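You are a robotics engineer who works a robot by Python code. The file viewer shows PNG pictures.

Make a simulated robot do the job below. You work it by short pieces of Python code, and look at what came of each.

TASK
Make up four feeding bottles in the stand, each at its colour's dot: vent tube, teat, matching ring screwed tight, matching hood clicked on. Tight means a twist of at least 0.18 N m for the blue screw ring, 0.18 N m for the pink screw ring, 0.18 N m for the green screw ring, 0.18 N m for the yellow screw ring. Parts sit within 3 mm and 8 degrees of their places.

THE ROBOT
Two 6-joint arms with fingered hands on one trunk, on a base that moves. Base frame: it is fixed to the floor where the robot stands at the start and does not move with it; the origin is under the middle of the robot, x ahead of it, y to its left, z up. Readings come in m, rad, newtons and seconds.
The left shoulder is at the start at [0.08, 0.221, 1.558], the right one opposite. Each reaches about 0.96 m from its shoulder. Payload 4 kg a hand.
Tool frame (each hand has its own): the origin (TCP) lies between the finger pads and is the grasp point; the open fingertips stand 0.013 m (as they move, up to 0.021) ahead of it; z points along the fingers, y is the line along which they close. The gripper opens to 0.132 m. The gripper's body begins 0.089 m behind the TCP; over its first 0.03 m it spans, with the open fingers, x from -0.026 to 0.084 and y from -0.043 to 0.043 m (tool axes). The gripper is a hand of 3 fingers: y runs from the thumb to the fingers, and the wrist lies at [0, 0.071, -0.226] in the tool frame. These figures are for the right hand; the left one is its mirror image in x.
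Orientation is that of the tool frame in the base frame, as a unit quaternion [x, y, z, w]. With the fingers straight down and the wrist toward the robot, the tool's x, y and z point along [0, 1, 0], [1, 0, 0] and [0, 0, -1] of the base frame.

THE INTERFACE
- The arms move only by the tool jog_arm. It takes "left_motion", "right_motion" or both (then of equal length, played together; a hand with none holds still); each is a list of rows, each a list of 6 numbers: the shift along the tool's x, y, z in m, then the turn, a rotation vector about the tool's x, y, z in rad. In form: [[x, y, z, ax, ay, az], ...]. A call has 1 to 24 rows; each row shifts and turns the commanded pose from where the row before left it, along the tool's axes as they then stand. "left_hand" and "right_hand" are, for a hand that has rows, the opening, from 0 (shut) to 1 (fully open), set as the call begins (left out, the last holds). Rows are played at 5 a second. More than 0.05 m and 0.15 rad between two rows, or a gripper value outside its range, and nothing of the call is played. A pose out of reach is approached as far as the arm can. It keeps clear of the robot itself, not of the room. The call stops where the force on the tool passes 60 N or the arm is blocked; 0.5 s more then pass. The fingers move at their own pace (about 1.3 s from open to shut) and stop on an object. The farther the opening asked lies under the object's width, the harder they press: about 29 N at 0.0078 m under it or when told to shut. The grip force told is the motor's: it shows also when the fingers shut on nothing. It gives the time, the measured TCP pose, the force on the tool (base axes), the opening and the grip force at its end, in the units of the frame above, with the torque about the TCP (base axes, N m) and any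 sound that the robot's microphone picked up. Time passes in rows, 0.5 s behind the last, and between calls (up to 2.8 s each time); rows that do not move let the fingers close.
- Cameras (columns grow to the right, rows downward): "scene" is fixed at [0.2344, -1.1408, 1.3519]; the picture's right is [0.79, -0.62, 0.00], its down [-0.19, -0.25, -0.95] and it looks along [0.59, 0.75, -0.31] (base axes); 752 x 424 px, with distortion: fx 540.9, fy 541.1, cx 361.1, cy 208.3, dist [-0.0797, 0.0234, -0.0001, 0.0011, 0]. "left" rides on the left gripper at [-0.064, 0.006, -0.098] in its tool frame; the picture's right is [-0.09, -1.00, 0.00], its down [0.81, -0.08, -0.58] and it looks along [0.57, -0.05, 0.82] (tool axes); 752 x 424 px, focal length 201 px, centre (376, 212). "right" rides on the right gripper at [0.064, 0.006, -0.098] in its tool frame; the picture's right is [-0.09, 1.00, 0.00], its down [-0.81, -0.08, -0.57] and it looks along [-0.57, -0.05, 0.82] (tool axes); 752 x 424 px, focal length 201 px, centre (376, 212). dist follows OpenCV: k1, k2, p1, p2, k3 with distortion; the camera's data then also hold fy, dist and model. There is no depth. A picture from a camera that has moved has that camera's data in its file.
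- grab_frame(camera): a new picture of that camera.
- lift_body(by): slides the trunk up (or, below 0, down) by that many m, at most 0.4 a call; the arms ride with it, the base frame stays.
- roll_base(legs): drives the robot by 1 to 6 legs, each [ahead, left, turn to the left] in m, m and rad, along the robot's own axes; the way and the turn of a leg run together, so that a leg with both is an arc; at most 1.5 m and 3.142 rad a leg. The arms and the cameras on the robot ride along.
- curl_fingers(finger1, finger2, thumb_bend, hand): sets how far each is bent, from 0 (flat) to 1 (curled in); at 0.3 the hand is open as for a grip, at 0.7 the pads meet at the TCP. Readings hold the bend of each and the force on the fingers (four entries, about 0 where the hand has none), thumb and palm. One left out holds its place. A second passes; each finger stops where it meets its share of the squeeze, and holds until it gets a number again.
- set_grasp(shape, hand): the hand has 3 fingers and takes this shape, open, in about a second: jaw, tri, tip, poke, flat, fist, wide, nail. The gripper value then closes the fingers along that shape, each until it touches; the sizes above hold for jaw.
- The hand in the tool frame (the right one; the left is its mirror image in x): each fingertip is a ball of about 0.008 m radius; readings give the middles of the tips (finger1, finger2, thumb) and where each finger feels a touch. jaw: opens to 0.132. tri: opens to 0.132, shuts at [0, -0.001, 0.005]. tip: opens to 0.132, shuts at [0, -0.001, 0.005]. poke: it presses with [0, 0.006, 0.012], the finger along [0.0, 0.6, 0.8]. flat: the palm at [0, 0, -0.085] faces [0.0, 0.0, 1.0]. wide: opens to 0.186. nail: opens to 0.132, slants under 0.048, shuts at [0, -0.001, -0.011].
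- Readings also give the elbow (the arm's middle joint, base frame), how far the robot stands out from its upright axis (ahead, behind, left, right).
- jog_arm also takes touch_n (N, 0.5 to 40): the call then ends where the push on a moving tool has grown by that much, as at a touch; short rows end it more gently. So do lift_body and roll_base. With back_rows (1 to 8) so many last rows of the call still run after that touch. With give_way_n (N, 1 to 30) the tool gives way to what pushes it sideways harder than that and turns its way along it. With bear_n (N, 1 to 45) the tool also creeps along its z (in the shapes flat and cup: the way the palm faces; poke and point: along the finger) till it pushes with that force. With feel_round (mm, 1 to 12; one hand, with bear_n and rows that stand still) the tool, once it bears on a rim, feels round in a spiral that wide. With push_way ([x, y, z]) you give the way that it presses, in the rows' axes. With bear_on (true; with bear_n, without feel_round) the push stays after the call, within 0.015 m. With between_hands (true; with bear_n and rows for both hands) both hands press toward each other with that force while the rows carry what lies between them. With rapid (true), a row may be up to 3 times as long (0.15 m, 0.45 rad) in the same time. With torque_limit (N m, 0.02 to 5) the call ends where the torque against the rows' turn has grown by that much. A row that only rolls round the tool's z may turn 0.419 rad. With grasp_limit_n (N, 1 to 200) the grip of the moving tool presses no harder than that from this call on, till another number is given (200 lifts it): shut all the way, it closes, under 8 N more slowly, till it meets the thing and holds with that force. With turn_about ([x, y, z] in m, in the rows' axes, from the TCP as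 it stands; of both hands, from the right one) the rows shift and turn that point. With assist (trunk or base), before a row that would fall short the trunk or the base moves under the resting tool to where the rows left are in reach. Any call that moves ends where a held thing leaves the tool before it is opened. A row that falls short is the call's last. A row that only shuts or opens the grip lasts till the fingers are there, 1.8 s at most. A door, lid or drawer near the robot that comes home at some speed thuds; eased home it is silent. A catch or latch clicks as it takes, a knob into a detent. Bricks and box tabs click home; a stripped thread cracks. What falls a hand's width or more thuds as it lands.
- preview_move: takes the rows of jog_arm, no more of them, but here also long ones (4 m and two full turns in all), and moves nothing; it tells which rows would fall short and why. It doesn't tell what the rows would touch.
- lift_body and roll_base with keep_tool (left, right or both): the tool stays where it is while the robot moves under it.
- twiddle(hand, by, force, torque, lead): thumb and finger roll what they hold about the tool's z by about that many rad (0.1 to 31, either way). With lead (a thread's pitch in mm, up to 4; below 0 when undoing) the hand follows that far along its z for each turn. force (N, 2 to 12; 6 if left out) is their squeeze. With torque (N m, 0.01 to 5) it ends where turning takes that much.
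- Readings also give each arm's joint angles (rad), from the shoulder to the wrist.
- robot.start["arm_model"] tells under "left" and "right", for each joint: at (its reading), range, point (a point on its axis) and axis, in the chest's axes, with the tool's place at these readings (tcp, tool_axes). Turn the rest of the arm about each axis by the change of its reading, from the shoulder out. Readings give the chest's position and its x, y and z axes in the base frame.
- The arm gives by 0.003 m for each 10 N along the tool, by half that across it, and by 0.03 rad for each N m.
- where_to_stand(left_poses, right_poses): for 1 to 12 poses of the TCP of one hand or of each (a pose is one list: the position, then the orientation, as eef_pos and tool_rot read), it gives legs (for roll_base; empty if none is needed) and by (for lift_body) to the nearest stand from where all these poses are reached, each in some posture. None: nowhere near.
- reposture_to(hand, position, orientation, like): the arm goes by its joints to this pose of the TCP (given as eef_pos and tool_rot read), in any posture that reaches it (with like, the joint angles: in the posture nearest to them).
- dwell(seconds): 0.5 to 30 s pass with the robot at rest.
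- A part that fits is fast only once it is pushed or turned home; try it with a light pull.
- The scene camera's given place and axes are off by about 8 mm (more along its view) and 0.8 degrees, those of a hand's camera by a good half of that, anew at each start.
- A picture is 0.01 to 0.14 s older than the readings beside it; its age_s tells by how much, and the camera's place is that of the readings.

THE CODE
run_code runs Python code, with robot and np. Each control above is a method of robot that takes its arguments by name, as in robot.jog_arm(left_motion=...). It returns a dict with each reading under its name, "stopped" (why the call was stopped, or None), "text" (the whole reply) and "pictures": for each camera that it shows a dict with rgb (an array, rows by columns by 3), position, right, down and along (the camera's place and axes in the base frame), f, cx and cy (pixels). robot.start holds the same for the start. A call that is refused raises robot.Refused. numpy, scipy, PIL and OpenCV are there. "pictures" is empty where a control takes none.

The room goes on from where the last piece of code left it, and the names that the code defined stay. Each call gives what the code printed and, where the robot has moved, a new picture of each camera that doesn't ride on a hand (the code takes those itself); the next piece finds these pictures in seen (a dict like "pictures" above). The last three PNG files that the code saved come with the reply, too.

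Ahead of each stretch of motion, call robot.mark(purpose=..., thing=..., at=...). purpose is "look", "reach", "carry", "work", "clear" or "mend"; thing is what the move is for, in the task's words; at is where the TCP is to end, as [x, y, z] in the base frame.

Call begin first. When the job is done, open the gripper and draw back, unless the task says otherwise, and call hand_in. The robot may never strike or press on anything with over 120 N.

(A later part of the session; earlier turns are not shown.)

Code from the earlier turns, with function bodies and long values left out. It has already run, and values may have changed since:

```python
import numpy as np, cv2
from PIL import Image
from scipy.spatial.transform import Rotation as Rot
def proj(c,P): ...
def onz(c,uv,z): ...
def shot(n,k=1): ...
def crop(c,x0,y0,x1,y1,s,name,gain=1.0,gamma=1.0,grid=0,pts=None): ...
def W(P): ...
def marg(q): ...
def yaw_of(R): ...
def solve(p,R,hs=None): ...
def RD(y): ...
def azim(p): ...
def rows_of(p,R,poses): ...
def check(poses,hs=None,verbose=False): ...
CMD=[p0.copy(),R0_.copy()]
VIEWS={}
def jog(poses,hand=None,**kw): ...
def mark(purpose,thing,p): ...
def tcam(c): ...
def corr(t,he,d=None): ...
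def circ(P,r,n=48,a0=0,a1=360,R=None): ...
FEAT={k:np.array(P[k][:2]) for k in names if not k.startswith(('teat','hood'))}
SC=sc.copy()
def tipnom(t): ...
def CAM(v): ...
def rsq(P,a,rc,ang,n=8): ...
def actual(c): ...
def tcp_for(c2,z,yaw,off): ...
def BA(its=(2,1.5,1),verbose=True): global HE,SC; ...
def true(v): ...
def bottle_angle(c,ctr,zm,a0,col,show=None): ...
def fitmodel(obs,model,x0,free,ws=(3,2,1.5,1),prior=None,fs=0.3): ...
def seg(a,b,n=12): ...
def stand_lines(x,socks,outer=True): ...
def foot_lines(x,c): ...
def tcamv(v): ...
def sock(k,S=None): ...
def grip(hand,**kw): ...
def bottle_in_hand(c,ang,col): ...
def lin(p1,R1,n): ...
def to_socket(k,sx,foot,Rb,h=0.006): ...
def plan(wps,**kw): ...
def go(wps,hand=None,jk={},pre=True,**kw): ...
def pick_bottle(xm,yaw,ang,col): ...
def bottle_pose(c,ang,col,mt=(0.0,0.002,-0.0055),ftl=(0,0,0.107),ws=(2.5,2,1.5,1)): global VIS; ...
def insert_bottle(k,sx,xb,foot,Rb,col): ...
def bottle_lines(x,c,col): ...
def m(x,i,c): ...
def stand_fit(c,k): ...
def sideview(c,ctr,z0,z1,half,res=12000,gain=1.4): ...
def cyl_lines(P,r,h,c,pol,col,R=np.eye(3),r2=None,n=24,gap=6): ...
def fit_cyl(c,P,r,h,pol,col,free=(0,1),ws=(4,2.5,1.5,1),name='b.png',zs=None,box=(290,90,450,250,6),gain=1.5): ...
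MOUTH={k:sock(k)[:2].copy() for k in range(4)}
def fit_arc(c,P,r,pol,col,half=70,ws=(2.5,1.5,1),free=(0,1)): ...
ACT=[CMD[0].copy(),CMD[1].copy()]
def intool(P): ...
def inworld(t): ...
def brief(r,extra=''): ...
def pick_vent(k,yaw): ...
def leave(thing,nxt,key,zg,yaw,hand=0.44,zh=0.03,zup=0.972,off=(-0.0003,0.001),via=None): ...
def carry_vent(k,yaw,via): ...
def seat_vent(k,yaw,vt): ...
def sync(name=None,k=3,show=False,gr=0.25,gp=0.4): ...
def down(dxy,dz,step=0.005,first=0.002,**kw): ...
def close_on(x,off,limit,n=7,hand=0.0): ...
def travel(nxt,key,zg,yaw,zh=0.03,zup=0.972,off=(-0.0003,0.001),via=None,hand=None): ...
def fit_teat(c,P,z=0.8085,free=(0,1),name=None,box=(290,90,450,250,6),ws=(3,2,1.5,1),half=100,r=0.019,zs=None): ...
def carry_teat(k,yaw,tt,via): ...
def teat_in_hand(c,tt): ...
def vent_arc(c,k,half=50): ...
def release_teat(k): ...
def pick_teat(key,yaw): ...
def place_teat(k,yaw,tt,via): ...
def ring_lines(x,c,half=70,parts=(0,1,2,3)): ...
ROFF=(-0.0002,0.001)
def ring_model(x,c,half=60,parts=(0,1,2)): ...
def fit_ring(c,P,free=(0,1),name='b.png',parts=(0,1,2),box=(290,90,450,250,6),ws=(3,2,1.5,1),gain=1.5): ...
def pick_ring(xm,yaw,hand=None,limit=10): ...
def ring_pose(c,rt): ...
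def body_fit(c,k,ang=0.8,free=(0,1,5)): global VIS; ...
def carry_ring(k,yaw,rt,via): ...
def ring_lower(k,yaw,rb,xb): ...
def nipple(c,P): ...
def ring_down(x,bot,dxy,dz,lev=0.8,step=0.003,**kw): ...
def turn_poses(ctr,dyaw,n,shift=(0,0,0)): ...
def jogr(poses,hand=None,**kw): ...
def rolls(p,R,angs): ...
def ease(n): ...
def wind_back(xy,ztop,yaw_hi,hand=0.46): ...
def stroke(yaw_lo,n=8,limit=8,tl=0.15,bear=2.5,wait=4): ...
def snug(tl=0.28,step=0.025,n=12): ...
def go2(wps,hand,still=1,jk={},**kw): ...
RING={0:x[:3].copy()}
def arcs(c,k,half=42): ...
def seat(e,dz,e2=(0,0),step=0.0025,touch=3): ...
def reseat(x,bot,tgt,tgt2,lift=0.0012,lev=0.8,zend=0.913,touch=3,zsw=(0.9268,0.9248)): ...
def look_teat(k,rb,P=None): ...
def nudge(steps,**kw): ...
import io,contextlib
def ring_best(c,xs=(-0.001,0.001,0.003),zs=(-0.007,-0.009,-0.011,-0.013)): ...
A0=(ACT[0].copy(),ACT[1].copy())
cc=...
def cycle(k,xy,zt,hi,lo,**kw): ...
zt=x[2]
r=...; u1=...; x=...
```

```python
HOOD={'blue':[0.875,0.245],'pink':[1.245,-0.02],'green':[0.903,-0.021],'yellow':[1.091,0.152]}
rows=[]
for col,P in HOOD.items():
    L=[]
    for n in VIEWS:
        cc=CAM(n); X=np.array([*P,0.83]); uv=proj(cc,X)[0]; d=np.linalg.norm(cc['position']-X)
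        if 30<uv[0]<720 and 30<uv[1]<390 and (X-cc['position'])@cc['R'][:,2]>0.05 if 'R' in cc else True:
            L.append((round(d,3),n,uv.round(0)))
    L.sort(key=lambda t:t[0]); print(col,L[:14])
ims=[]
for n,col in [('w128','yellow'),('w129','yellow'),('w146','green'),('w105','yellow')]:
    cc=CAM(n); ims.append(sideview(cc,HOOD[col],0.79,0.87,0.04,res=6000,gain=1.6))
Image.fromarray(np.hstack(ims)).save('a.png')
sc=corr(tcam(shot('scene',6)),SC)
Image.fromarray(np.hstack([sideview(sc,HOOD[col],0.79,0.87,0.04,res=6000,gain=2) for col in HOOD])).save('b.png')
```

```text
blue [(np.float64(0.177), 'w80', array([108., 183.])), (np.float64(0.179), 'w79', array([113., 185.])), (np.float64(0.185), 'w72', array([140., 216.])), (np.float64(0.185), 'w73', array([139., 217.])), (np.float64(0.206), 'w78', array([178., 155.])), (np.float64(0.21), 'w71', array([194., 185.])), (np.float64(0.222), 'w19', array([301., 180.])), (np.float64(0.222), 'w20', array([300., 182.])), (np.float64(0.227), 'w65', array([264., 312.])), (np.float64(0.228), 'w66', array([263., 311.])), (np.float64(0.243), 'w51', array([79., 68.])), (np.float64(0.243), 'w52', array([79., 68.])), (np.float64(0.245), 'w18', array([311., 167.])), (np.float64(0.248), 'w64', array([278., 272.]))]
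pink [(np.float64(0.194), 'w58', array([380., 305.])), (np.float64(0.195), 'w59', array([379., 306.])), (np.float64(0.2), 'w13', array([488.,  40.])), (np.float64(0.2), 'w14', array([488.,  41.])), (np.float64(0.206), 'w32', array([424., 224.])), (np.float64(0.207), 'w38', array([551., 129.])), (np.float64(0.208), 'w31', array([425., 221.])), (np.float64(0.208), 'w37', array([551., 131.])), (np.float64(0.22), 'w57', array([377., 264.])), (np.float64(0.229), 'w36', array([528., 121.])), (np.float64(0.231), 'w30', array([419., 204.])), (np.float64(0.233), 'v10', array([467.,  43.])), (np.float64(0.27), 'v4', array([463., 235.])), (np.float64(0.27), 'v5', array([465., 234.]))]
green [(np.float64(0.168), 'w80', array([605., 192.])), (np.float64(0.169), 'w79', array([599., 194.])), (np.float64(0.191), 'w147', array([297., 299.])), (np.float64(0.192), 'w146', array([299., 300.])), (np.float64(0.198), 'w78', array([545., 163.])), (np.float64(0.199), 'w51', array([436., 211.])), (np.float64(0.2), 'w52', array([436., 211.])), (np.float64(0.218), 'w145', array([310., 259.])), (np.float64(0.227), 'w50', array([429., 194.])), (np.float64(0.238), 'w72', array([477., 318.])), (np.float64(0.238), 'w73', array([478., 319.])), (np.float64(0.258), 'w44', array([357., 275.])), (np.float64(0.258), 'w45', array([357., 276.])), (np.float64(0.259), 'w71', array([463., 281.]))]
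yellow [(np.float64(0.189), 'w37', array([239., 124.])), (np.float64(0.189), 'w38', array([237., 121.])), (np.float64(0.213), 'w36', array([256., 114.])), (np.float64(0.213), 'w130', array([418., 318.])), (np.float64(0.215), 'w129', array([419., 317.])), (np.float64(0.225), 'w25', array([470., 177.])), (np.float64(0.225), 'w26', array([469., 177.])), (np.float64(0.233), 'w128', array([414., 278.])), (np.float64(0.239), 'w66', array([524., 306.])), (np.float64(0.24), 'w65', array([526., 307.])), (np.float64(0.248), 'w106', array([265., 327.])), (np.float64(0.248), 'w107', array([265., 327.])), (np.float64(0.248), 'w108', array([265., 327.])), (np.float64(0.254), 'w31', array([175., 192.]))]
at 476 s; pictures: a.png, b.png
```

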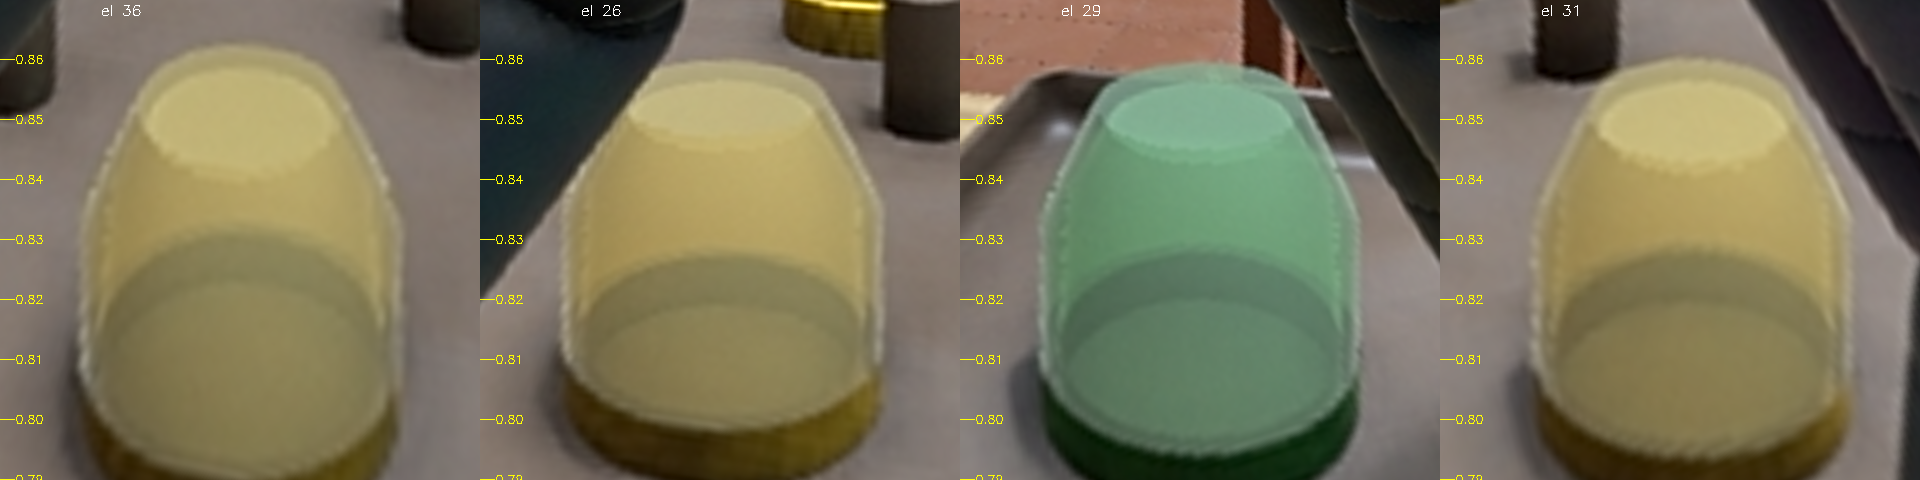

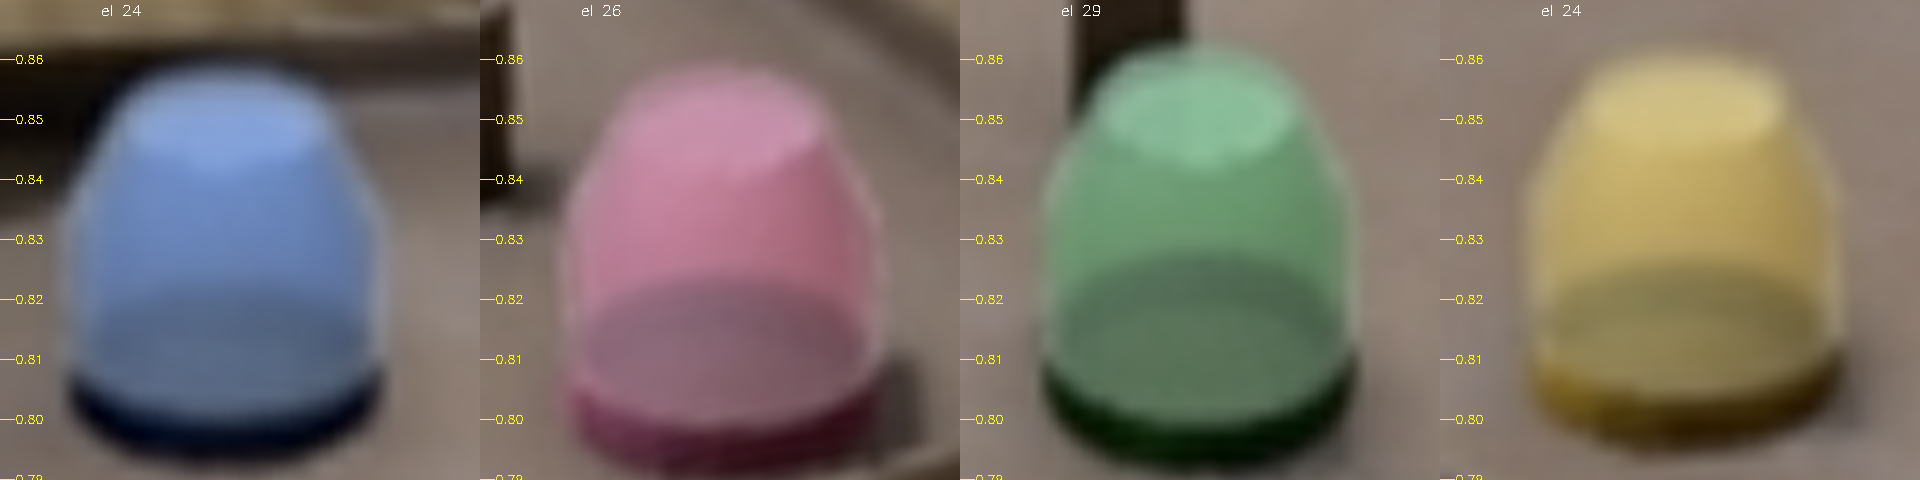

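```python
HP=[0.0265,0.0078,0.0445,0.0158]
def hood_lines(x,c,hp=None,half=55,parts=(0,1,2)):
    ro,hb,ht,rt_=hp if hp is not None else HP
    R=Rot.from_rotvec([x[3],x[4],0]).as_matrix(); o=np.array(x[:3]); d=c['position']-o; a=np.degrees(np.arctan2(d[1],d[0])); ax=R[:,2]
    L=[(circ(o,ro,28,a-half,a+half,R=R),[o],0,None),(circ(o+ax*hb,ro,28,a-half,a+half,R=R),[o+ax*hb],1,None),(circ(o+ax*ht,rt_,36,0,360,R=R),[o+ax*ht],1,None)]
    return [L[i] for i in parts]
sets={'yellow':['w37','w25','w128','w129','w105','w36'],'green':['w80','w146','w145','w51','w50','w78'],'blue':['w80','w72','w78','w71','w19','w18'],'pink':['w58','w57','w13','w32','w37','w30']}
tiles=[]
for col,ns in sets.items():
    res=[];row=[]
    for n in ns:
        cc=CAM(n); xx,q=fitmodel([cc],lambda x,i,c:hood_lines(x,c),[*HOOD[col],0.806,0,0],[0,1],ws=(3,2,1.5,1)); print(col,n,xx[:2],q); res.append(xx[:2])
        uv=proj(cc,np.array([*xx[:2],0.828]))[0]; row.append(crop(cc,uv[0]-50,uv[1]-50,uv[0]+50,uv[1]+50,3,None,1.6,0.85,pts=np.vstack([proj(cc,l[0]) for l in hood_lines(xx,cc)]))[:298,:298])
    tiles.append(np.hstack(row)); FEAT['hood_'+col]=np.median(res,0); print(FEAT['hood_'+col])
Image.fromarray(np.vstack(tiles)).save('a.png')
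```

```text
yellow w37 [1.0917 0.1546] (0.18, 65, 69)
yellow w25 [1.0926 0.1526] (0.21, 67, 83)
yellow w128 [1.091 0.152] (0.38, 62, 90)
yellow w129 [1.0907 0.1499] (0.45, 51, 87)
yellow w105 [1.0902 0.1539] (0.3, 63, 76)
yellow w36 [1.092  0.1538] (0.25, 53, 74)
[1.0914 0.1532]
green w80 [ 0.9033 -0.0201] (0.39, 16, 27)
green w146 [ 0.9026 -0.0211] (0.38, 49, 74)
green w145 [ 0.9026 -0.0222] (0.14, 70, 75)
green w51 [ 0.9029 -0.0227] (0.13, 54, 61)
green w50 [ 0.9032 -0.0232] (0.13, 61, 67)
green w78 [ 0.9031 -0.0247] (0.28, 60, 74)
[ 0.903  -0.0224]
blue w80 [0.875  0.2445] (0.47, 14, 24)
blue w72 [0.8738 0.2445] (0.44, 17, 30)
blue w78 [0.8739 0.2436] (0.56, 17, 38)
blue w71 [0.8747 0.2444] (0.5, 18, 36)
blue w19 [0.8735 0.2442] (0.42, 26, 42)
blue w18 [0.8736 0.2445] (0.41, 23, 40)
[0.8738 0.2444]
pink w58 [ 1.2443 -0.0193] (0.26, 43, 52)
pink w57 [ 1.2441 -0.0225] (0.34, 25, 44)
pink w13 [ 1.2445 -0.0204] (0.5, 18, 40)
pink w32 [ 1.243  -0.0217] (0.4, 20, 33)
pink w37 [ 1.2444 -0.0222] (0.44, 23, 36)
pink w30 [ 1.2453 -0.021 ] (0.35, 13, 24)
[ 1.2444 -0.0214]
at 476 s; pictures: a.png
```

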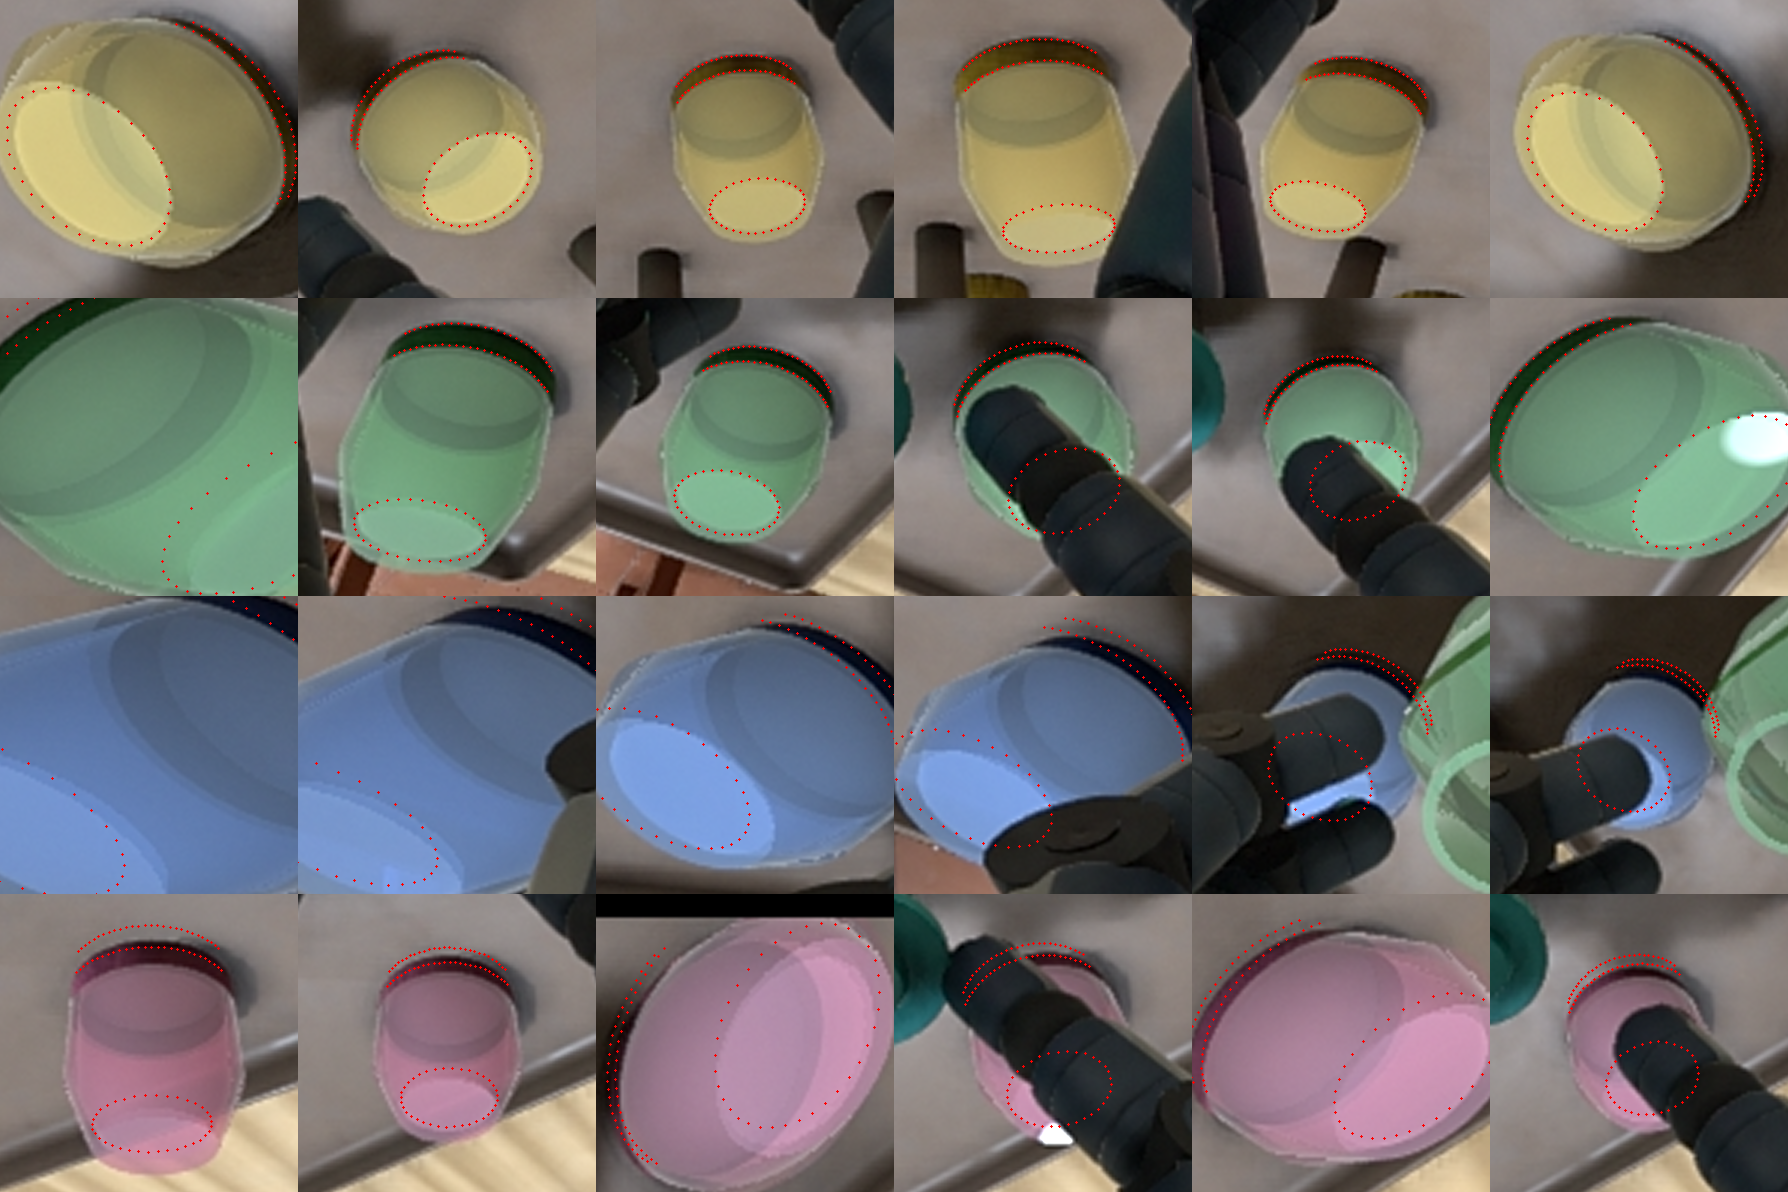

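```python
def hood_best(cs,P,span=0.008,st=0.004):
    best=None
    for du in np.arange(-span,span+1e-6,st):
        for dv in np.arange(-span,span+1e-6,st):
            try: xx,q=fitmodel(cs,lambda x,i,c:hood_lines(x,c),[P[0]+du,P[1]+dv,0.806,0,0],[0,1],ws=(3,2,1.5,1))
            except Exception: continue
            if best is None or q[1]>best[1][1]: best=(xx,q)
    return best
# sizes
ns=['w25','w37','w36','w128','w129','w105','w145','w146']; cs=[CAM(n) for n in ns]
x0=np.r_[HP,np.concatenate([FEAT['hood_yellow'] if int(n[1:])<140 else FEAT['hood_green'] for n in ns])]
xx,q=fitmodel(cs,lambda x,i,c:hood_lines([x[4+2*i],x[5+2*i],0.806,0,0],c,x[:4]),x0,list(range(len(x0))),ws=(3,2,1.5,1)); print(xx[:4],xx[4:].reshape(-1,2),q)
HP=list(xx[:4])
tiles=[]
for col,ns in {'blue':['w78','w71','w19','w64','w105','w152'],'pink':['w58','w57','w13','w37','w128','w152']}.items():
    res=[];row=[]
    for n in ns:
        cc=CAM(n); xx,q=hood_best([cc],HOOD[col]); print(col,n,xx[:2],q); res.append(xx[:2])
        uv=proj(cc,np.array([*xx[:2],0.828]))[0]; row.append(crop(cc,uv[0]-50,uv[1]-50,uv[0]+50,uv[1]+50,3,None,1.6,0.85,pts=np.vstack([proj(cc,l[0]) for l in hood_lines(xx,cc)]))[:298,:298])
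    tiles.append(np.hstack(row)); FEAT['hood_'+col]=np.median(res,0); print(FEAT['hood_'+col])
Image.fromarray(np.vstack(tiles)).save('a.png')
```

```text
[0.026  0.0087 0.0445 0.0151] [[ 1.0925  0.1534]
 [ 1.0925  0.1543]
 [ 1.0928  0.154 ]
 [ 1.0912  0.1529]
 [ 1.0904  0.1514]
 [ 1.0912  0.1547]
 [ 0.9037 -0.0219]
 [ 0.9036 -0.0209]] (0.16, 662, 720)
blue w78 [0.8721 0.2383] (0.19, 76, 87)
blue w71 [0.8722 0.2403] (0.12, 67, 73)
blue w19 [0.8724 0.2406] (0.25, 43, 55)
blue w64 [0.8708 0.241 ] (0.2, 53, 59)
blue w105 [0.8727 0.2414] (0.33, 73, 91)
blue w152 [0.8699 0.2399] (0.14, 85, 89)
[0.8721 0.2404]
pink w58 [ 1.2414 -0.0245] (0.14, 74, 77)
pink w57 [ 1.2418 -0.0248] (0.13, 79, 88)
pink w13 [ 1.2426 -0.024 ] (0.28, 72, 89)
pink w37 [ 1.2426 -0.0245] (0.14, 80, 90)
pink w128 [ 1.2425 -0.0285] (0.22, 56, 66)
pink w152 [ 1.2416 -0.0281] (0.27, 56, 73)
[ 1.2422 -0.0246]
at 476 s; pictures: a.png
```

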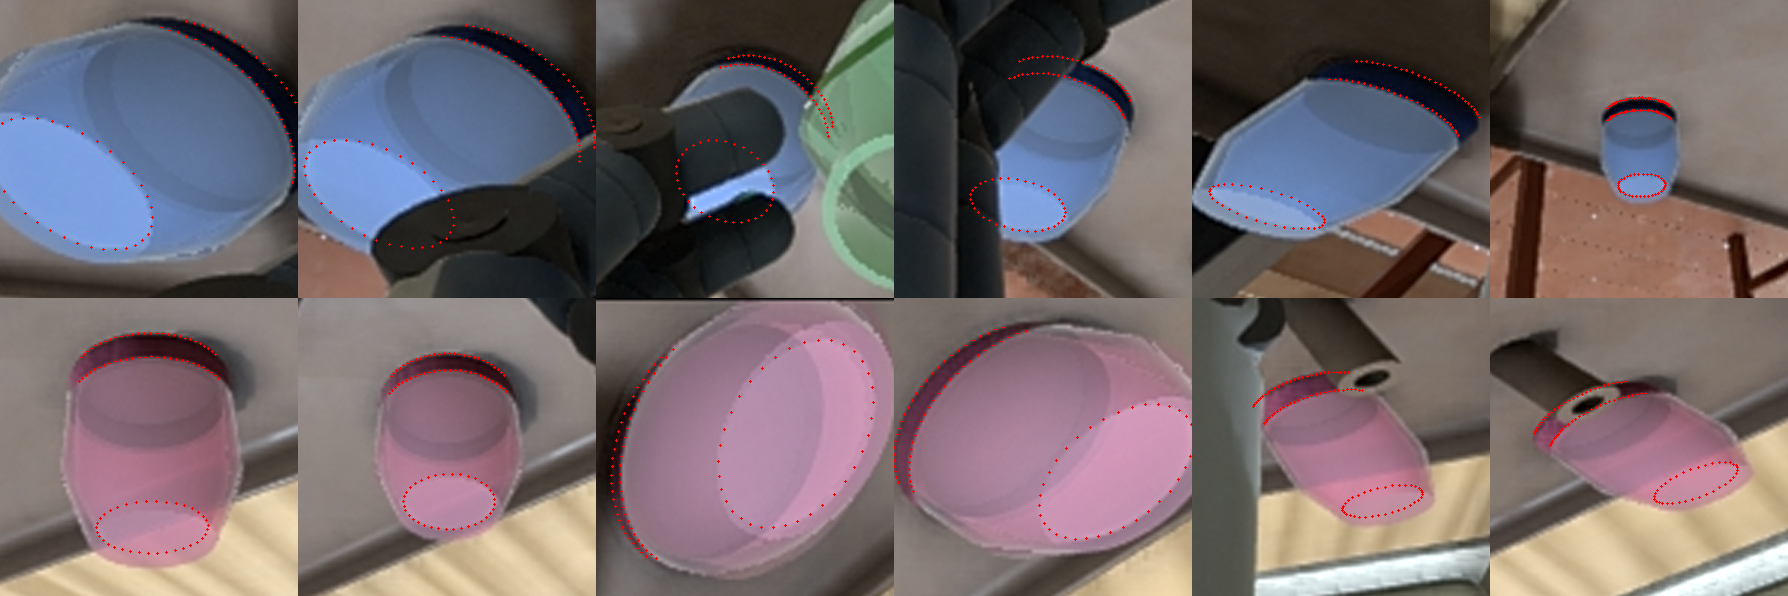

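```python
FEAT['hood_yellow']=np.array([1.092,0.1538]); FEAT['hood_green']=np.array([0.9036,-0.0215])
def mg(p,y):
    s=solve(np.array(p,float),RD(y),None)
    return None if s is None else round(float(marg(s[0]).min()),2)
for col in ['blue','pink','green','yellow']:
    P=FEAT['hood_'+col]; print(col,np.round(azim(P),2))
    for z in (0.829,0.88,0.92,0.96): print('  ',z,[(y,mg([*P,z],y)) for y in range(70,180,10)])
for k in range(4): print(k,[[(y,mg([*MOUTH[k],z],y)) for y in (140,150,160,170,180,190)] for z in (0.95,1.02)])
```

```text
blue [-3.94  0.23]
   0.829 [(70, -0.14), (80, -0.04), (90, 0.07), (100, 0.19), (110, 0.29), (120, 0.26), (130, 0.24), (140, 0.23), (150, 0.21), (160, 0.2), (170, 0.03)]
   0.88 [(70, -0.26), (80, -0.16), (90, -0.05), (100, 0.06), (110, 0.16), (120, 0.13), (130, 0.11), (140, 0.09), (150, 0.08), (160, 0.07), (170, 0.01)]
   0.92 [(70, -0.35), (80, -0.25), (90, -0.14), (100, -0.04), (110, 0.07), (120, 0.04), (130, 0.02), (140, -0.0), (150, -0.02), (160, -0.03), (170, -0.04)]
   0.96 [(70, -0.43), (80, -0.34), (90, -0.24), (100, -0.14), (110, -0.03), (120, -0.04), (130, -0.07), (140, -0.09), (150, -0.11), (160, -0.12), (170, -0.13)]
pink [-25.06   0.66]
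   0.829 [(70, None), (80, 0.42), (90, 0.6), (100, 0.72), (110, 0.81), (120, 0.67), (130, 0.45), (140, 0.22), (150, -0.02), (160, -0.02), (170, 0.22)]
   0.88 [(70, 0.46), (80, 0.53), (90, 0.6), (100, 0.68), (110, 0.75), (120, 0.59), (130, 0.39), (140, 0.18), (150, -0.03), (160, -0.03), (170, 0.19)]
   0.92 [(70, 0.36), (80, 0.43), (90, 0.51), (100, 0.59), (110, 0.66), (120, 0.54), (130, 0.36), (140, 0.16), (150, -0.04), (160, -0.04), (170, 0.16)]
   0.96 [(70, 0.27), (80, 0.35), (90, 0.43), (100, 0.5), (110, 0.57), (120, 0.5), (130, 0.32), (140, 0.14), (150, -0.05), (160, -0.04), (170, 0.14)]
green [-46.63   0.38]
   0.829 [(70, 0.37), (80, 0.47), (90, 0.56), (100, 0.54), (110, 0.35), (120, 0.15), (130, -0.07), (140, 0.0), (150, 0.22), (160, 0.42), (170, 0.54)]
   0.88 [(70, 0.25), (80, 0.35), (90, 0.44), (100, 0.42), (110, 0.3), (120, 0.12), (130, -0.07), (140, -0.01), (150, 0.18), (160, 0.36), (170, 0.43)]
   0.92 [(70, 0.15), (80, 0.25), (90, 0.33), (100, 0.35), (110, 0.26), (120, 0.09), (130, -0.08), (140, -0.02), (150, 0.15), (160, 0.31), (170, 0.35)]
   0.96 [(70, 0.06), (80, 0.14), (90, 0.22), (100, 0.28), (110, 0.22), (120, 0.07), (130, -0.09), (140, -0.03), (150, 0.12), (160, 0.27), (170, 0.27)]
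yellow [-12.81   0.46]
   0.829 [(70, 0.07), (80, 0.17), (90, 0.27), (100, 0.38), (110, 0.48), (120, 0.57), (130, 0.59), (140, 0.41), (150, 0.22), (160, 0.01), (170, -0.08)]
   0.88 [(70, -0.03), (80, 0.07), (90, 0.17), (100, 0.26), (110, 0.36), (120, 0.45), (130, 0.53), (140, 0.36), (150, 0.18), (160, -0.0), (170, -0.09)]
   0.92 [(70, -0.11), (80, -0.01), (90, 0.09), (100, 0.18), (110, 0.27), (120, 0.35), (130, 0.43), (140, 0.32), (150, 0.16), (160, -0.01), (170, -0.09)]
   0.96 [(70, -0.18), (80, -0.08), (90, 0.01), (100, 0.1), (110, 0.18), (120, 0.26), (130, 0.32), (140, 0.28), (150, 0.13), (160, -0.03), (170, -0.1)]
0 [[(140, 0.22), (150, 0.22), (160, 0.23), (170, 0.24), (180, 0.25), (190, 0.27)], [(140, 0.19), (150, 0.22), (160, 0.23), (170, 0.24), (180, 0.25), (190, 0.27)]]
1 [[(140, 0.25), (150, 0.33), (160, 0.34), (170, 0.35), (180, 0.36), (190, 0.3)], [(140, 0.13), (150, 0.21), (160, 0.28), (170, 0.35), (180, 0.36), (190, 0.25)]]
2 [[(140, 0.24), (150, 0.32), (160, 0.4), (170, 0.46), (180, 0.33), (190, 0.16)], [(140, 0.11), (150, 0.19), (160, 0.26), (170, 0.31), (180, 0.27), (190, 0.12)]]
3 [[(140, 0.26), (150, 0.34), (160, 0.41), (170, 0.35), (180, 0.19), (190, 0.03)], [(140, 0.12), (150, 0.19), (160, 0.25), (170, 0.28), (180, 0.14), (190, 0.0)]]
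at 476 s; pictures: none, as the robot has not moved
```

```python
CMD[0],CMD[1]=ACT[0].copy(),Rot.from_euler('z',-0.4,degrees=True).as_matrix()@ACT[1]
g=tcp_for(FEAT['hood_blue'],0.878,120,ROFF); p=CMD[0]; y0=yaw_of(CMD[1])%360
wps=[(p[0],p[1],1.0,y0+6),(1.075,0.375,0.992,128),(g[0]+0.03,g[1]+0.018,g[2]+0.018,121),g]
ps=plan(wps,blend=[0.015,0.04,0.025]); print(np.array([np.r_[a,yaw_of(b),mg(a,yaw_of(b))] for a,b in ps])); print(check(ps))
print(robot.preview_move(left_motion=rows_of(CMD[0],CMD[1],ps))['text'])
```

```text
[[  1.1437   0.4348   0.9369 117.7786   0.09  ]
 [  1.1437   0.4348   0.9627 119.8228   0.06  ]
 [  1.1381   0.43     0.9983 123.1227   0.03  ]
 [  1.1052   0.4013   0.9955 125.7044   0.02  ]
 [  1.072    0.3741   0.9877 127.1965   0.02  ]
 [  1.0388   0.3503   0.9719 126.5318   0.03  ]
 [  1.0059   0.3279   0.9536 125.1971   0.05  ]
 [  0.973    0.3055   0.9353 123.8625   0.08  ]
 [  0.9404   0.2833   0.9171 122.5404   0.13  ]
 [  0.9131   0.2648   0.9019 121.4371   0.18  ]
 [  0.8926   0.2516   0.89   120.6776   0.15  ]
 [  0.879    0.2434   0.8819 120.2171   0.14  ]
 [  0.8725   0.2395   0.878  120.       0.14  ]]
   [1.1381 0.43   0.9983] 123.1 [ 1.29  0.51  1.7   0.77 -1.98  2.09] 0.02
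   [1.1052 0.4013 0.9955] 125.7 [ 1.27  0.41  1.87  0.77 -1.99  2.18] 0.02
   [1.072  0.3741 0.9877] 127.2 [ 1.24  0.3   2.01  0.76 -1.99  2.23] 0.02
   [1.0388 0.3503 0.9719] 126.5 [ 1.22  0.18  2.12  0.75 -1.98  2.23] 0.03
{'margin': np.float64(0.016), 'forearm_low': np.float64(1.01), 'dq': np.float64(0.17), 'n': 13}
every row is in reach
left fingertips at the last pose, as now bent (base frame): [[0.9, -0.126, 0.872], [0.876, -0.129, 0.872], [0.893, -0.19, 0.874]]
at 476 s; pictures: scene
```

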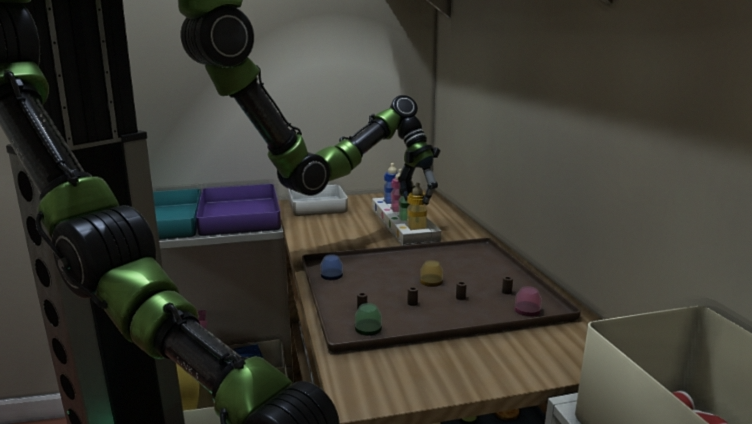

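```python
wps=[(p[0],p[1],1.0,y0+11),(1.075,0.375,0.992,134),(g[0]+0.03,g[1]+0.018,g[2]+0.018,122),g]
mark('reach','blue hood',(g[0],g[1],0.829))
r=go2(wps,0.52,blend=[0.015,0.04,0.025])
c=sync(show=True); xm,q=hood_best([c],FEAT['hood_blue'],0.004); print(xm,q,intool(xm))
def show_hood(c,x,name='b.png',box=(290,90,450,270,6),extra=None):
    pts=[proj(c,l[0]) for l in hood_lines(x,c)]+([extra] if extra is not None else [])
    crop(c,*box,name,1.4,0.85,pts=np.vstack(pts))
show_hood(c,xm)
```

```text
{'margin': np.float64(0.061), 'forearm_low': np.float64(1.008), 'dq': np.float64(0.17), 'n': 14}
t=480.1 p=[0.8717 0.2395 0.8769] yaw=120.1 F=[ 0.2 -0.2  0.8] M=[-0.03 -0.    0.02] w=0.0679 g=0.2 chestz=1.3569 
w161 pose [0.8718 0.2395 0.8775] 120.13 [0.18 0.12] dcmd [-0.6  0.1 -0.5] [ 0.12 -0.18  0.13]
[0.8724 0.2403 0.806  0.     0.    ] (0.23, 67, 88) [-0.0006  0.0003  0.0715]
at 480 s; pictures: scene, a.png, b.png
```

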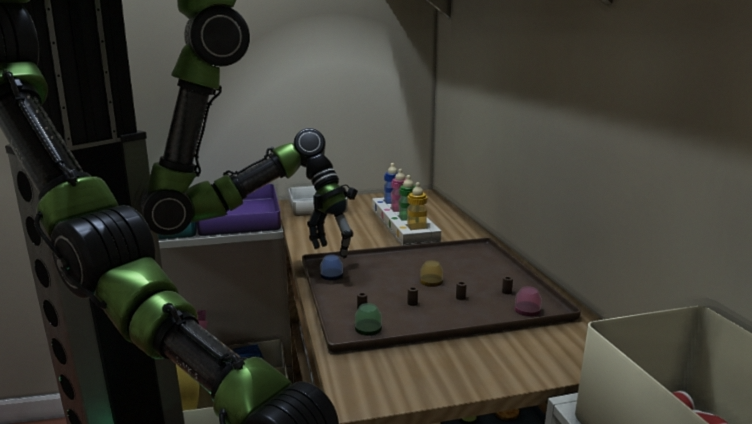

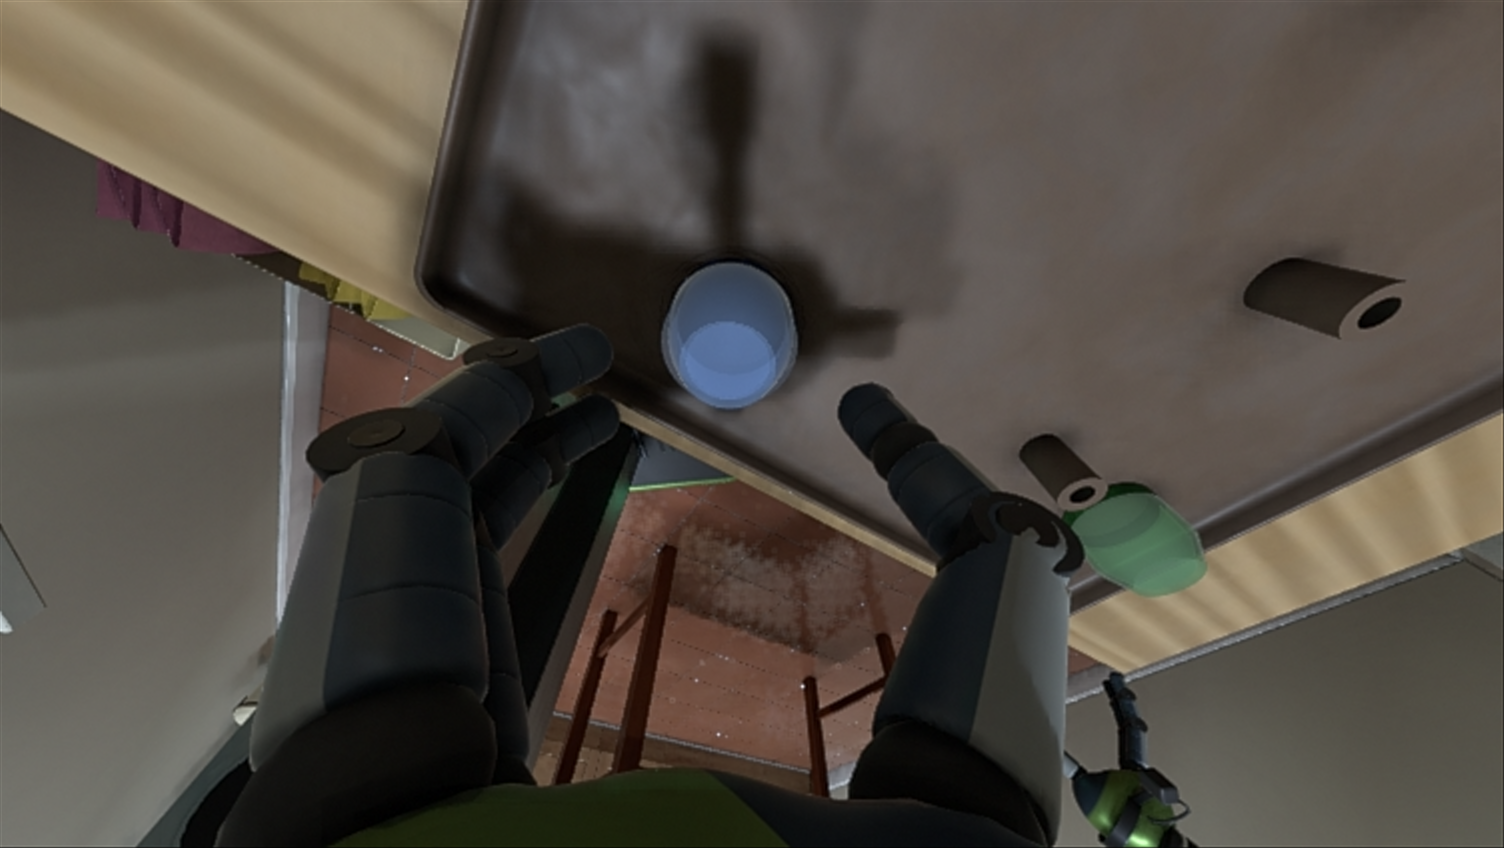

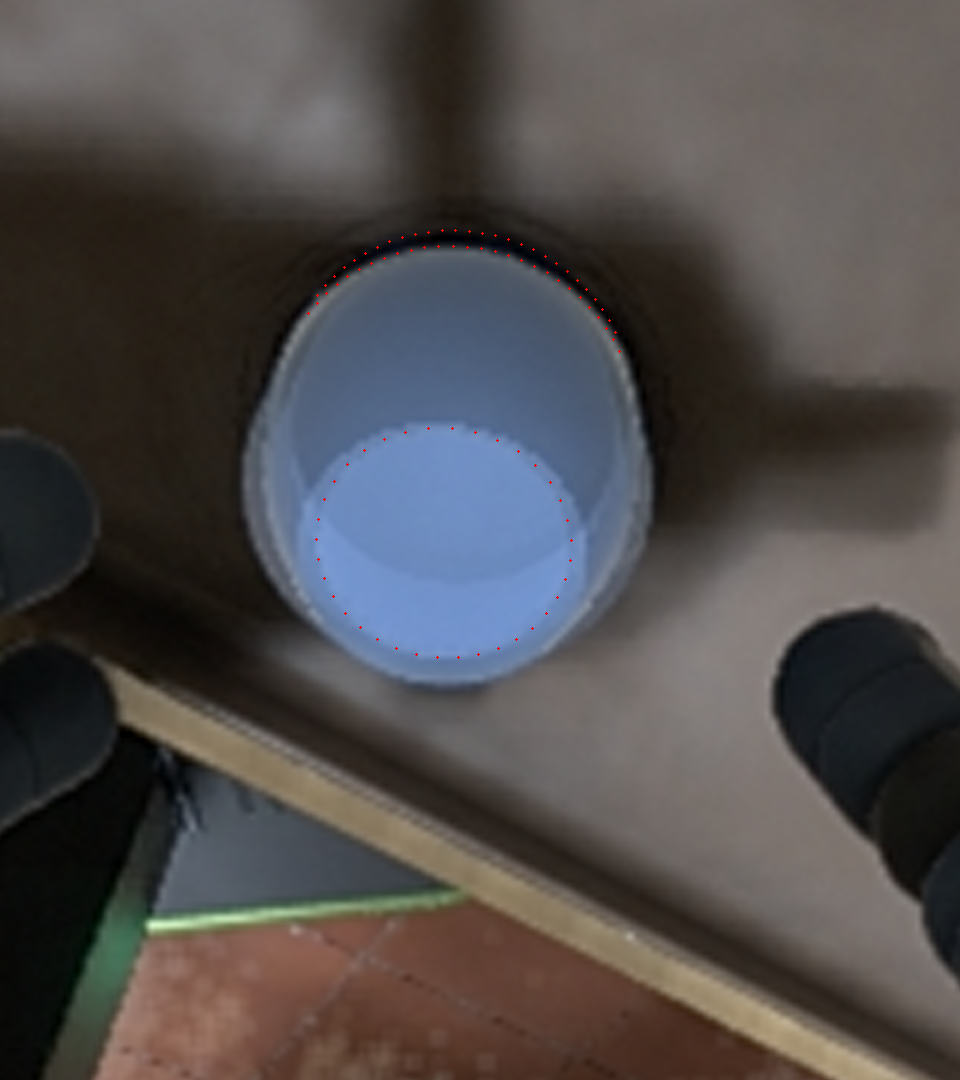

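```python
print('rim top',onz(c,(340,216.5),0.82),onz(c,(370,233),0.82),'foot',onz(c,(345,208),0.806))
g=tcp_for(xm,0.829,120,ROFF); print('finger',np.array(g[:3])+RD(120)@[0.012,0.042,0.005])
print(fitmodel([c],lambda x,i,c:[(circ(x[:3],x[3],40),[x[:3]],1,None)],[*xm[:2],0.8515,0.0168],[0,1,3],ws=(1.5,1)))
crop(c,320,120,410,215,12,'b.png',1.6,0.85)
```

```text
rim top [0.8132 0.2312 0.82  ] [0.8125 0.1947 0.82  ] foot [0.8156 0.2289 0.806 ]
finger [0.8413 0.2697 0.824 ]
(array([0.8713, 0.2398, 0.8515, 0.0172]), (0.15, 33, 34))
at 480 s; pictures: b.png
```

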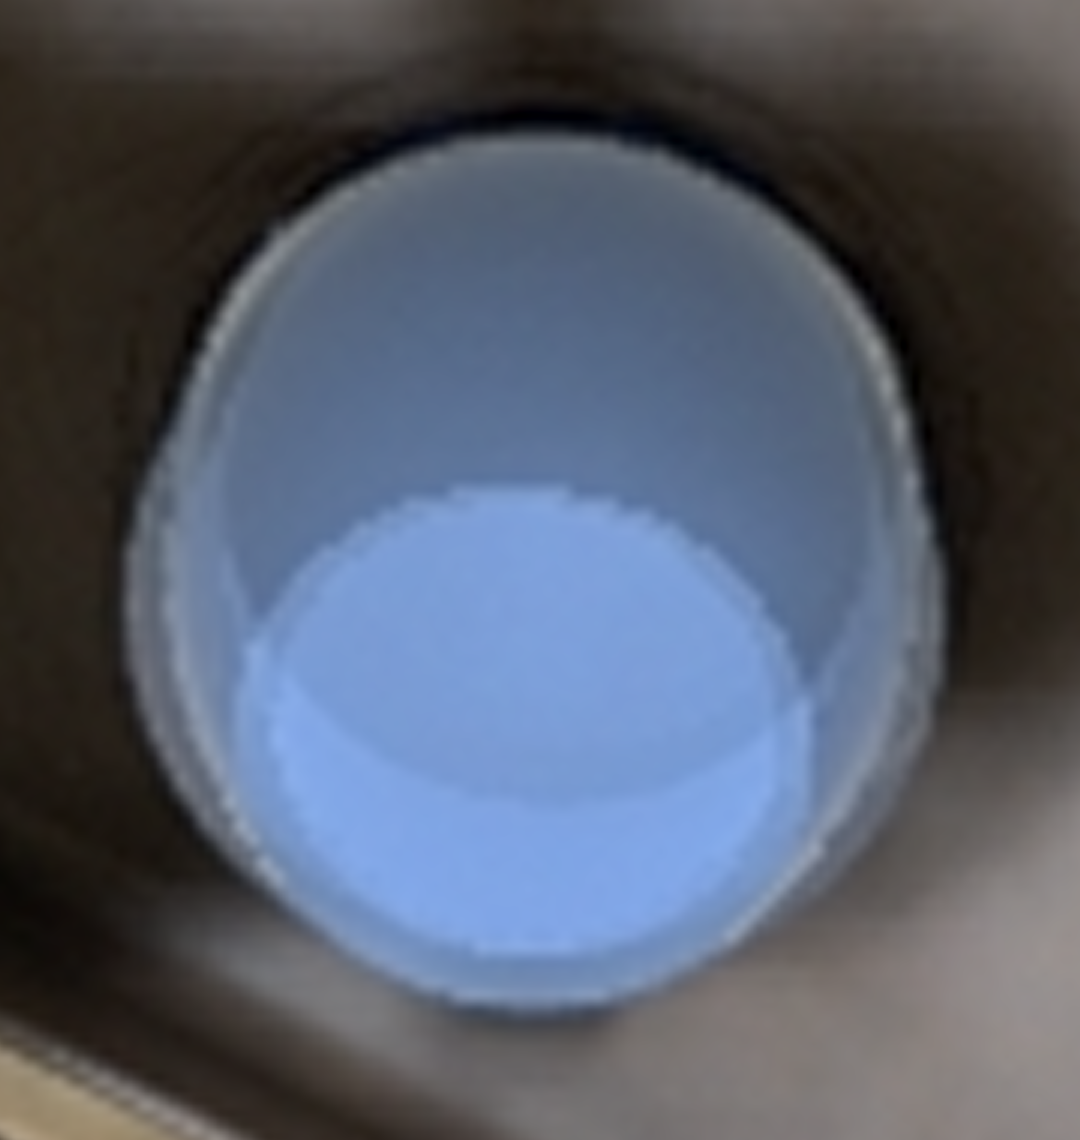

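```python
def hood_lines(x,c,hp=None,half=55,parts=(0,1,2)):
    ro,hb,ht,rt_=hp if hp is not None else HP
    R=Rot.from_rotvec([x[3],x[4],0]).as_matrix(); o=np.array(x[:3]); d=c['position']-o; a=np.degrees(np.arctan2(d[1],d[0])); ax=R[:,2]
    L=[(circ(o,ro,28,a-half,a+half,R=R),[o],0,None),(circ(o+ax*hb,ro,28,a-half,a+half,R=R),[o+ax*hb],1,None),(circ(o+ax*ht,rt_,36,a-100,a+100,R=R),[o+ax*ht],1,None)]
    return [L[i] for i in parts]
HP=[0.026,0.0087,0.0468,0.0172]
def pick_hood(xm,yaw,limit=20,zg=0.829):
    g=tcp_for(xm,zg,yaw,ROFF); p=CMD[0].copy(); R=RD(yaw)
    ps=[(np.array([*(p[:2]+(np.array(g[:2])-p[:2])*min(1,2*t+0.3)),p[2]+(g[2]-p[2])*t]),R) for t in [0.25,0.6,0.88,1.0]]; print(check(ps))
    r=jog(ps)
    c=sync(); x,q=hood_best([c],xm,0.002,0.002); print('before closing',x,q,intool(x))
    r=close_on(x,(*ROFF,zg-0.806),limit,n=6); assert r['left_grip_force']>5 and 0.042<r['left_grip_width']<0.053
    c=sync(); x,q=hood_best([c],inworld([*ROFF,0]),0.002,0.002); print('held',x,q,intool(x)); show_hood(c,x); return intool(x),c,x
CMD[0]=0.5*(CMD[0]+ACT[0])
hb,c,x=pick_hood(xm,120)
xx,q=fitmodel([c],lambda y,i,c:hood_lines([y[0],y[1],0.806,0,0],c,[0.026,y[2],y[3],y[4]]),[*x[:2],*HP[1:]],[0,1,2,3,4],ws=(2,1.5,1)); print(xx,q)
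```

```text
{'margin': np.float64(0.169), 'forearm_low': np.float64(1.048), 'dq': np.float64(0.04), 'n': 4}
t=482.0 p=[0.8722 0.2408 0.8329] yaw=120.1 F=[-0.2 -0.3 -0.5] M=[ 0.01 -0.02 -0.02] w=0.0679 g=0.0 chestz=1.3569 
   | left hand out of reach, approached as far as the arm can: row 4 (row 4: the arm would meet the robot's body; short by 0.005 m and 0.0 rad)
w162 pose [0.8723 0.2409 0.8323] 120.06 [ 0.11 -0.01] dcmd [-0.4  1.6  3.3] [-0.01 -0.11  0.06]
before closing [0.8716 0.2391 0.806  0.     0.    ] (0.25, 46, 66) [ 0.0015 -0.0011  0.0263]
correction [ 1.7 -2.1  3.3]
t=483.7 p=[0.8719 0.2403 0.8324] yaw=120.1 F=[-0.4  0.8 -0.5] M=[ 0.01 -0.   -0.01] w=0.0442 g=20.2 chestz=1.3569 
[8.9, 9.6, 0.0, 0.1, 18.2, 0.0] [[-0.0119, 0.0298, 0.005], [0.0116, 0.0305, 0.0048], [-0.0005, -0.0297, 0.0027]]
w163 pose [0.8721 0.2404 0.8318] 120.07 [ 0.11 -0.01] dcmd [0.1 2.2 2.8] [-0.01 -0.08  0.05]
held [0.8704 0.2402 0.806  0.     0.    ] (0.27, 51, 63) [0.0015 0.0007 0.0258]
[0.8706 0.2404 0.0094 0.05   0.0177] (0.26, 62, 78)
at 484 s; pictures: scene, b.png
```

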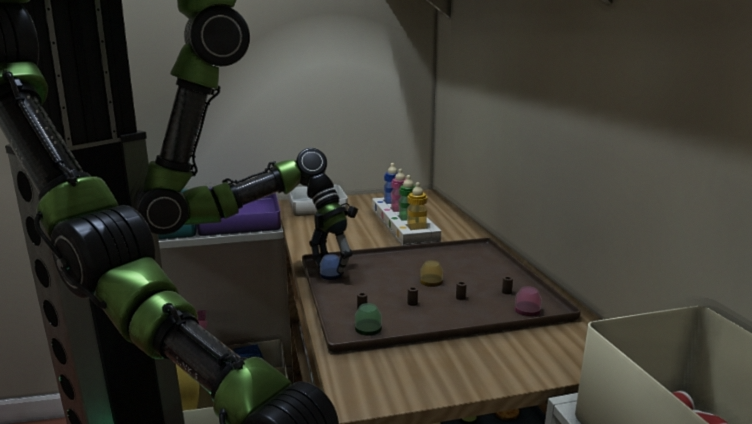

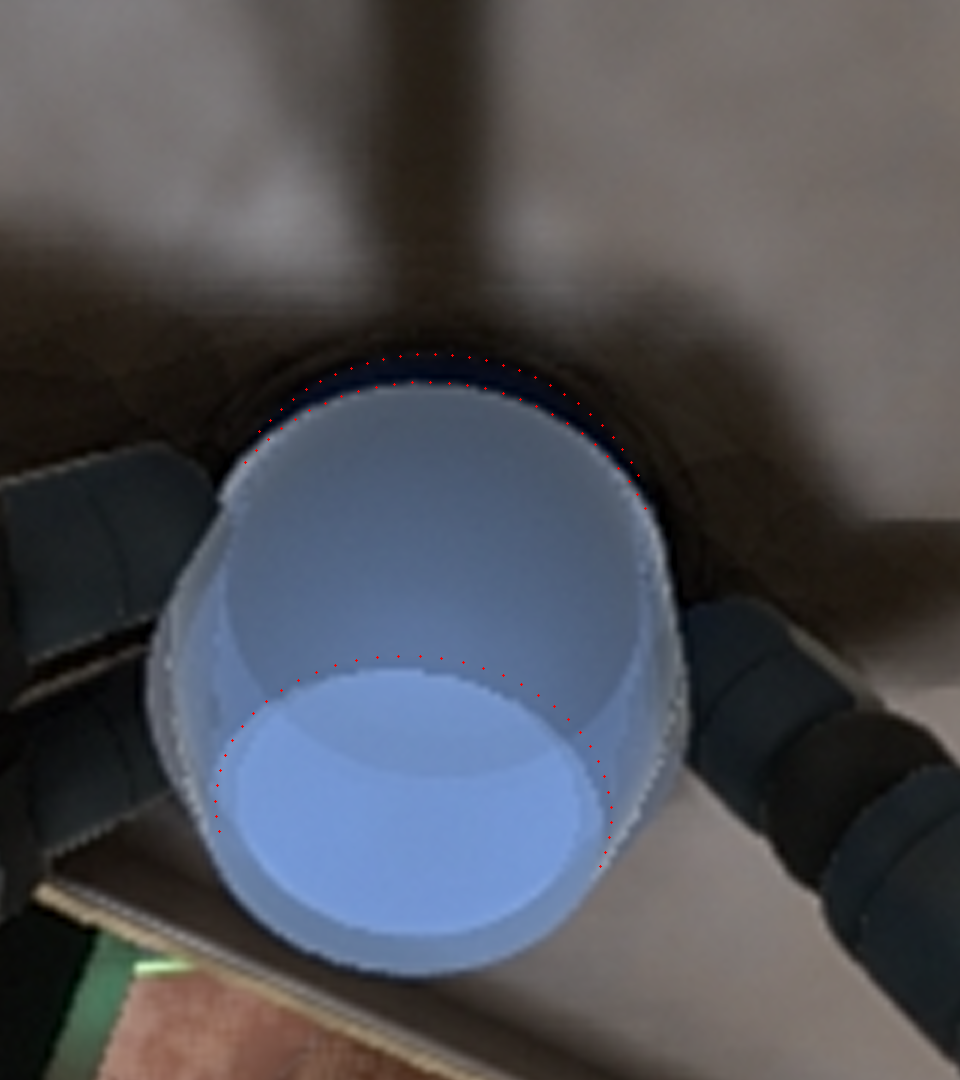

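```python
for n in ['w161','w162','w163']:
    cc=CAM(n); xx,q=fitmodel([cc],lambda y,i,c:hood_lines([y[0],y[1],0.806,0,0],c,[0.026,y[2],y[3],y[4]]),[*(x[:2] if n=='w163' else xm[:2]-[0.0005,0.0008]),0.009,0.049,0.0175],[0,1,2,3,4],ws=(2.5,2,1.5,1)); print(n,xx,q)
Image.fromarray(np.hstack([crop(CAM(n),300,135,420,265,7,None,1.8,0.8) for n in ['w162','w163']])).save('a.png')
```

```text
w161 [0.8706 0.2394 0.0003 0.0436 0.0174] (0.23, 73, 91)
w162 [0.8722 0.2398 0.0108 0.049  0.0169] (0.14, 70, 87)
w163 [0.8715 0.2415 0.0137 0.0509 0.0168] (0.25, 66, 86)
at 484 s; pictures: a.png
```

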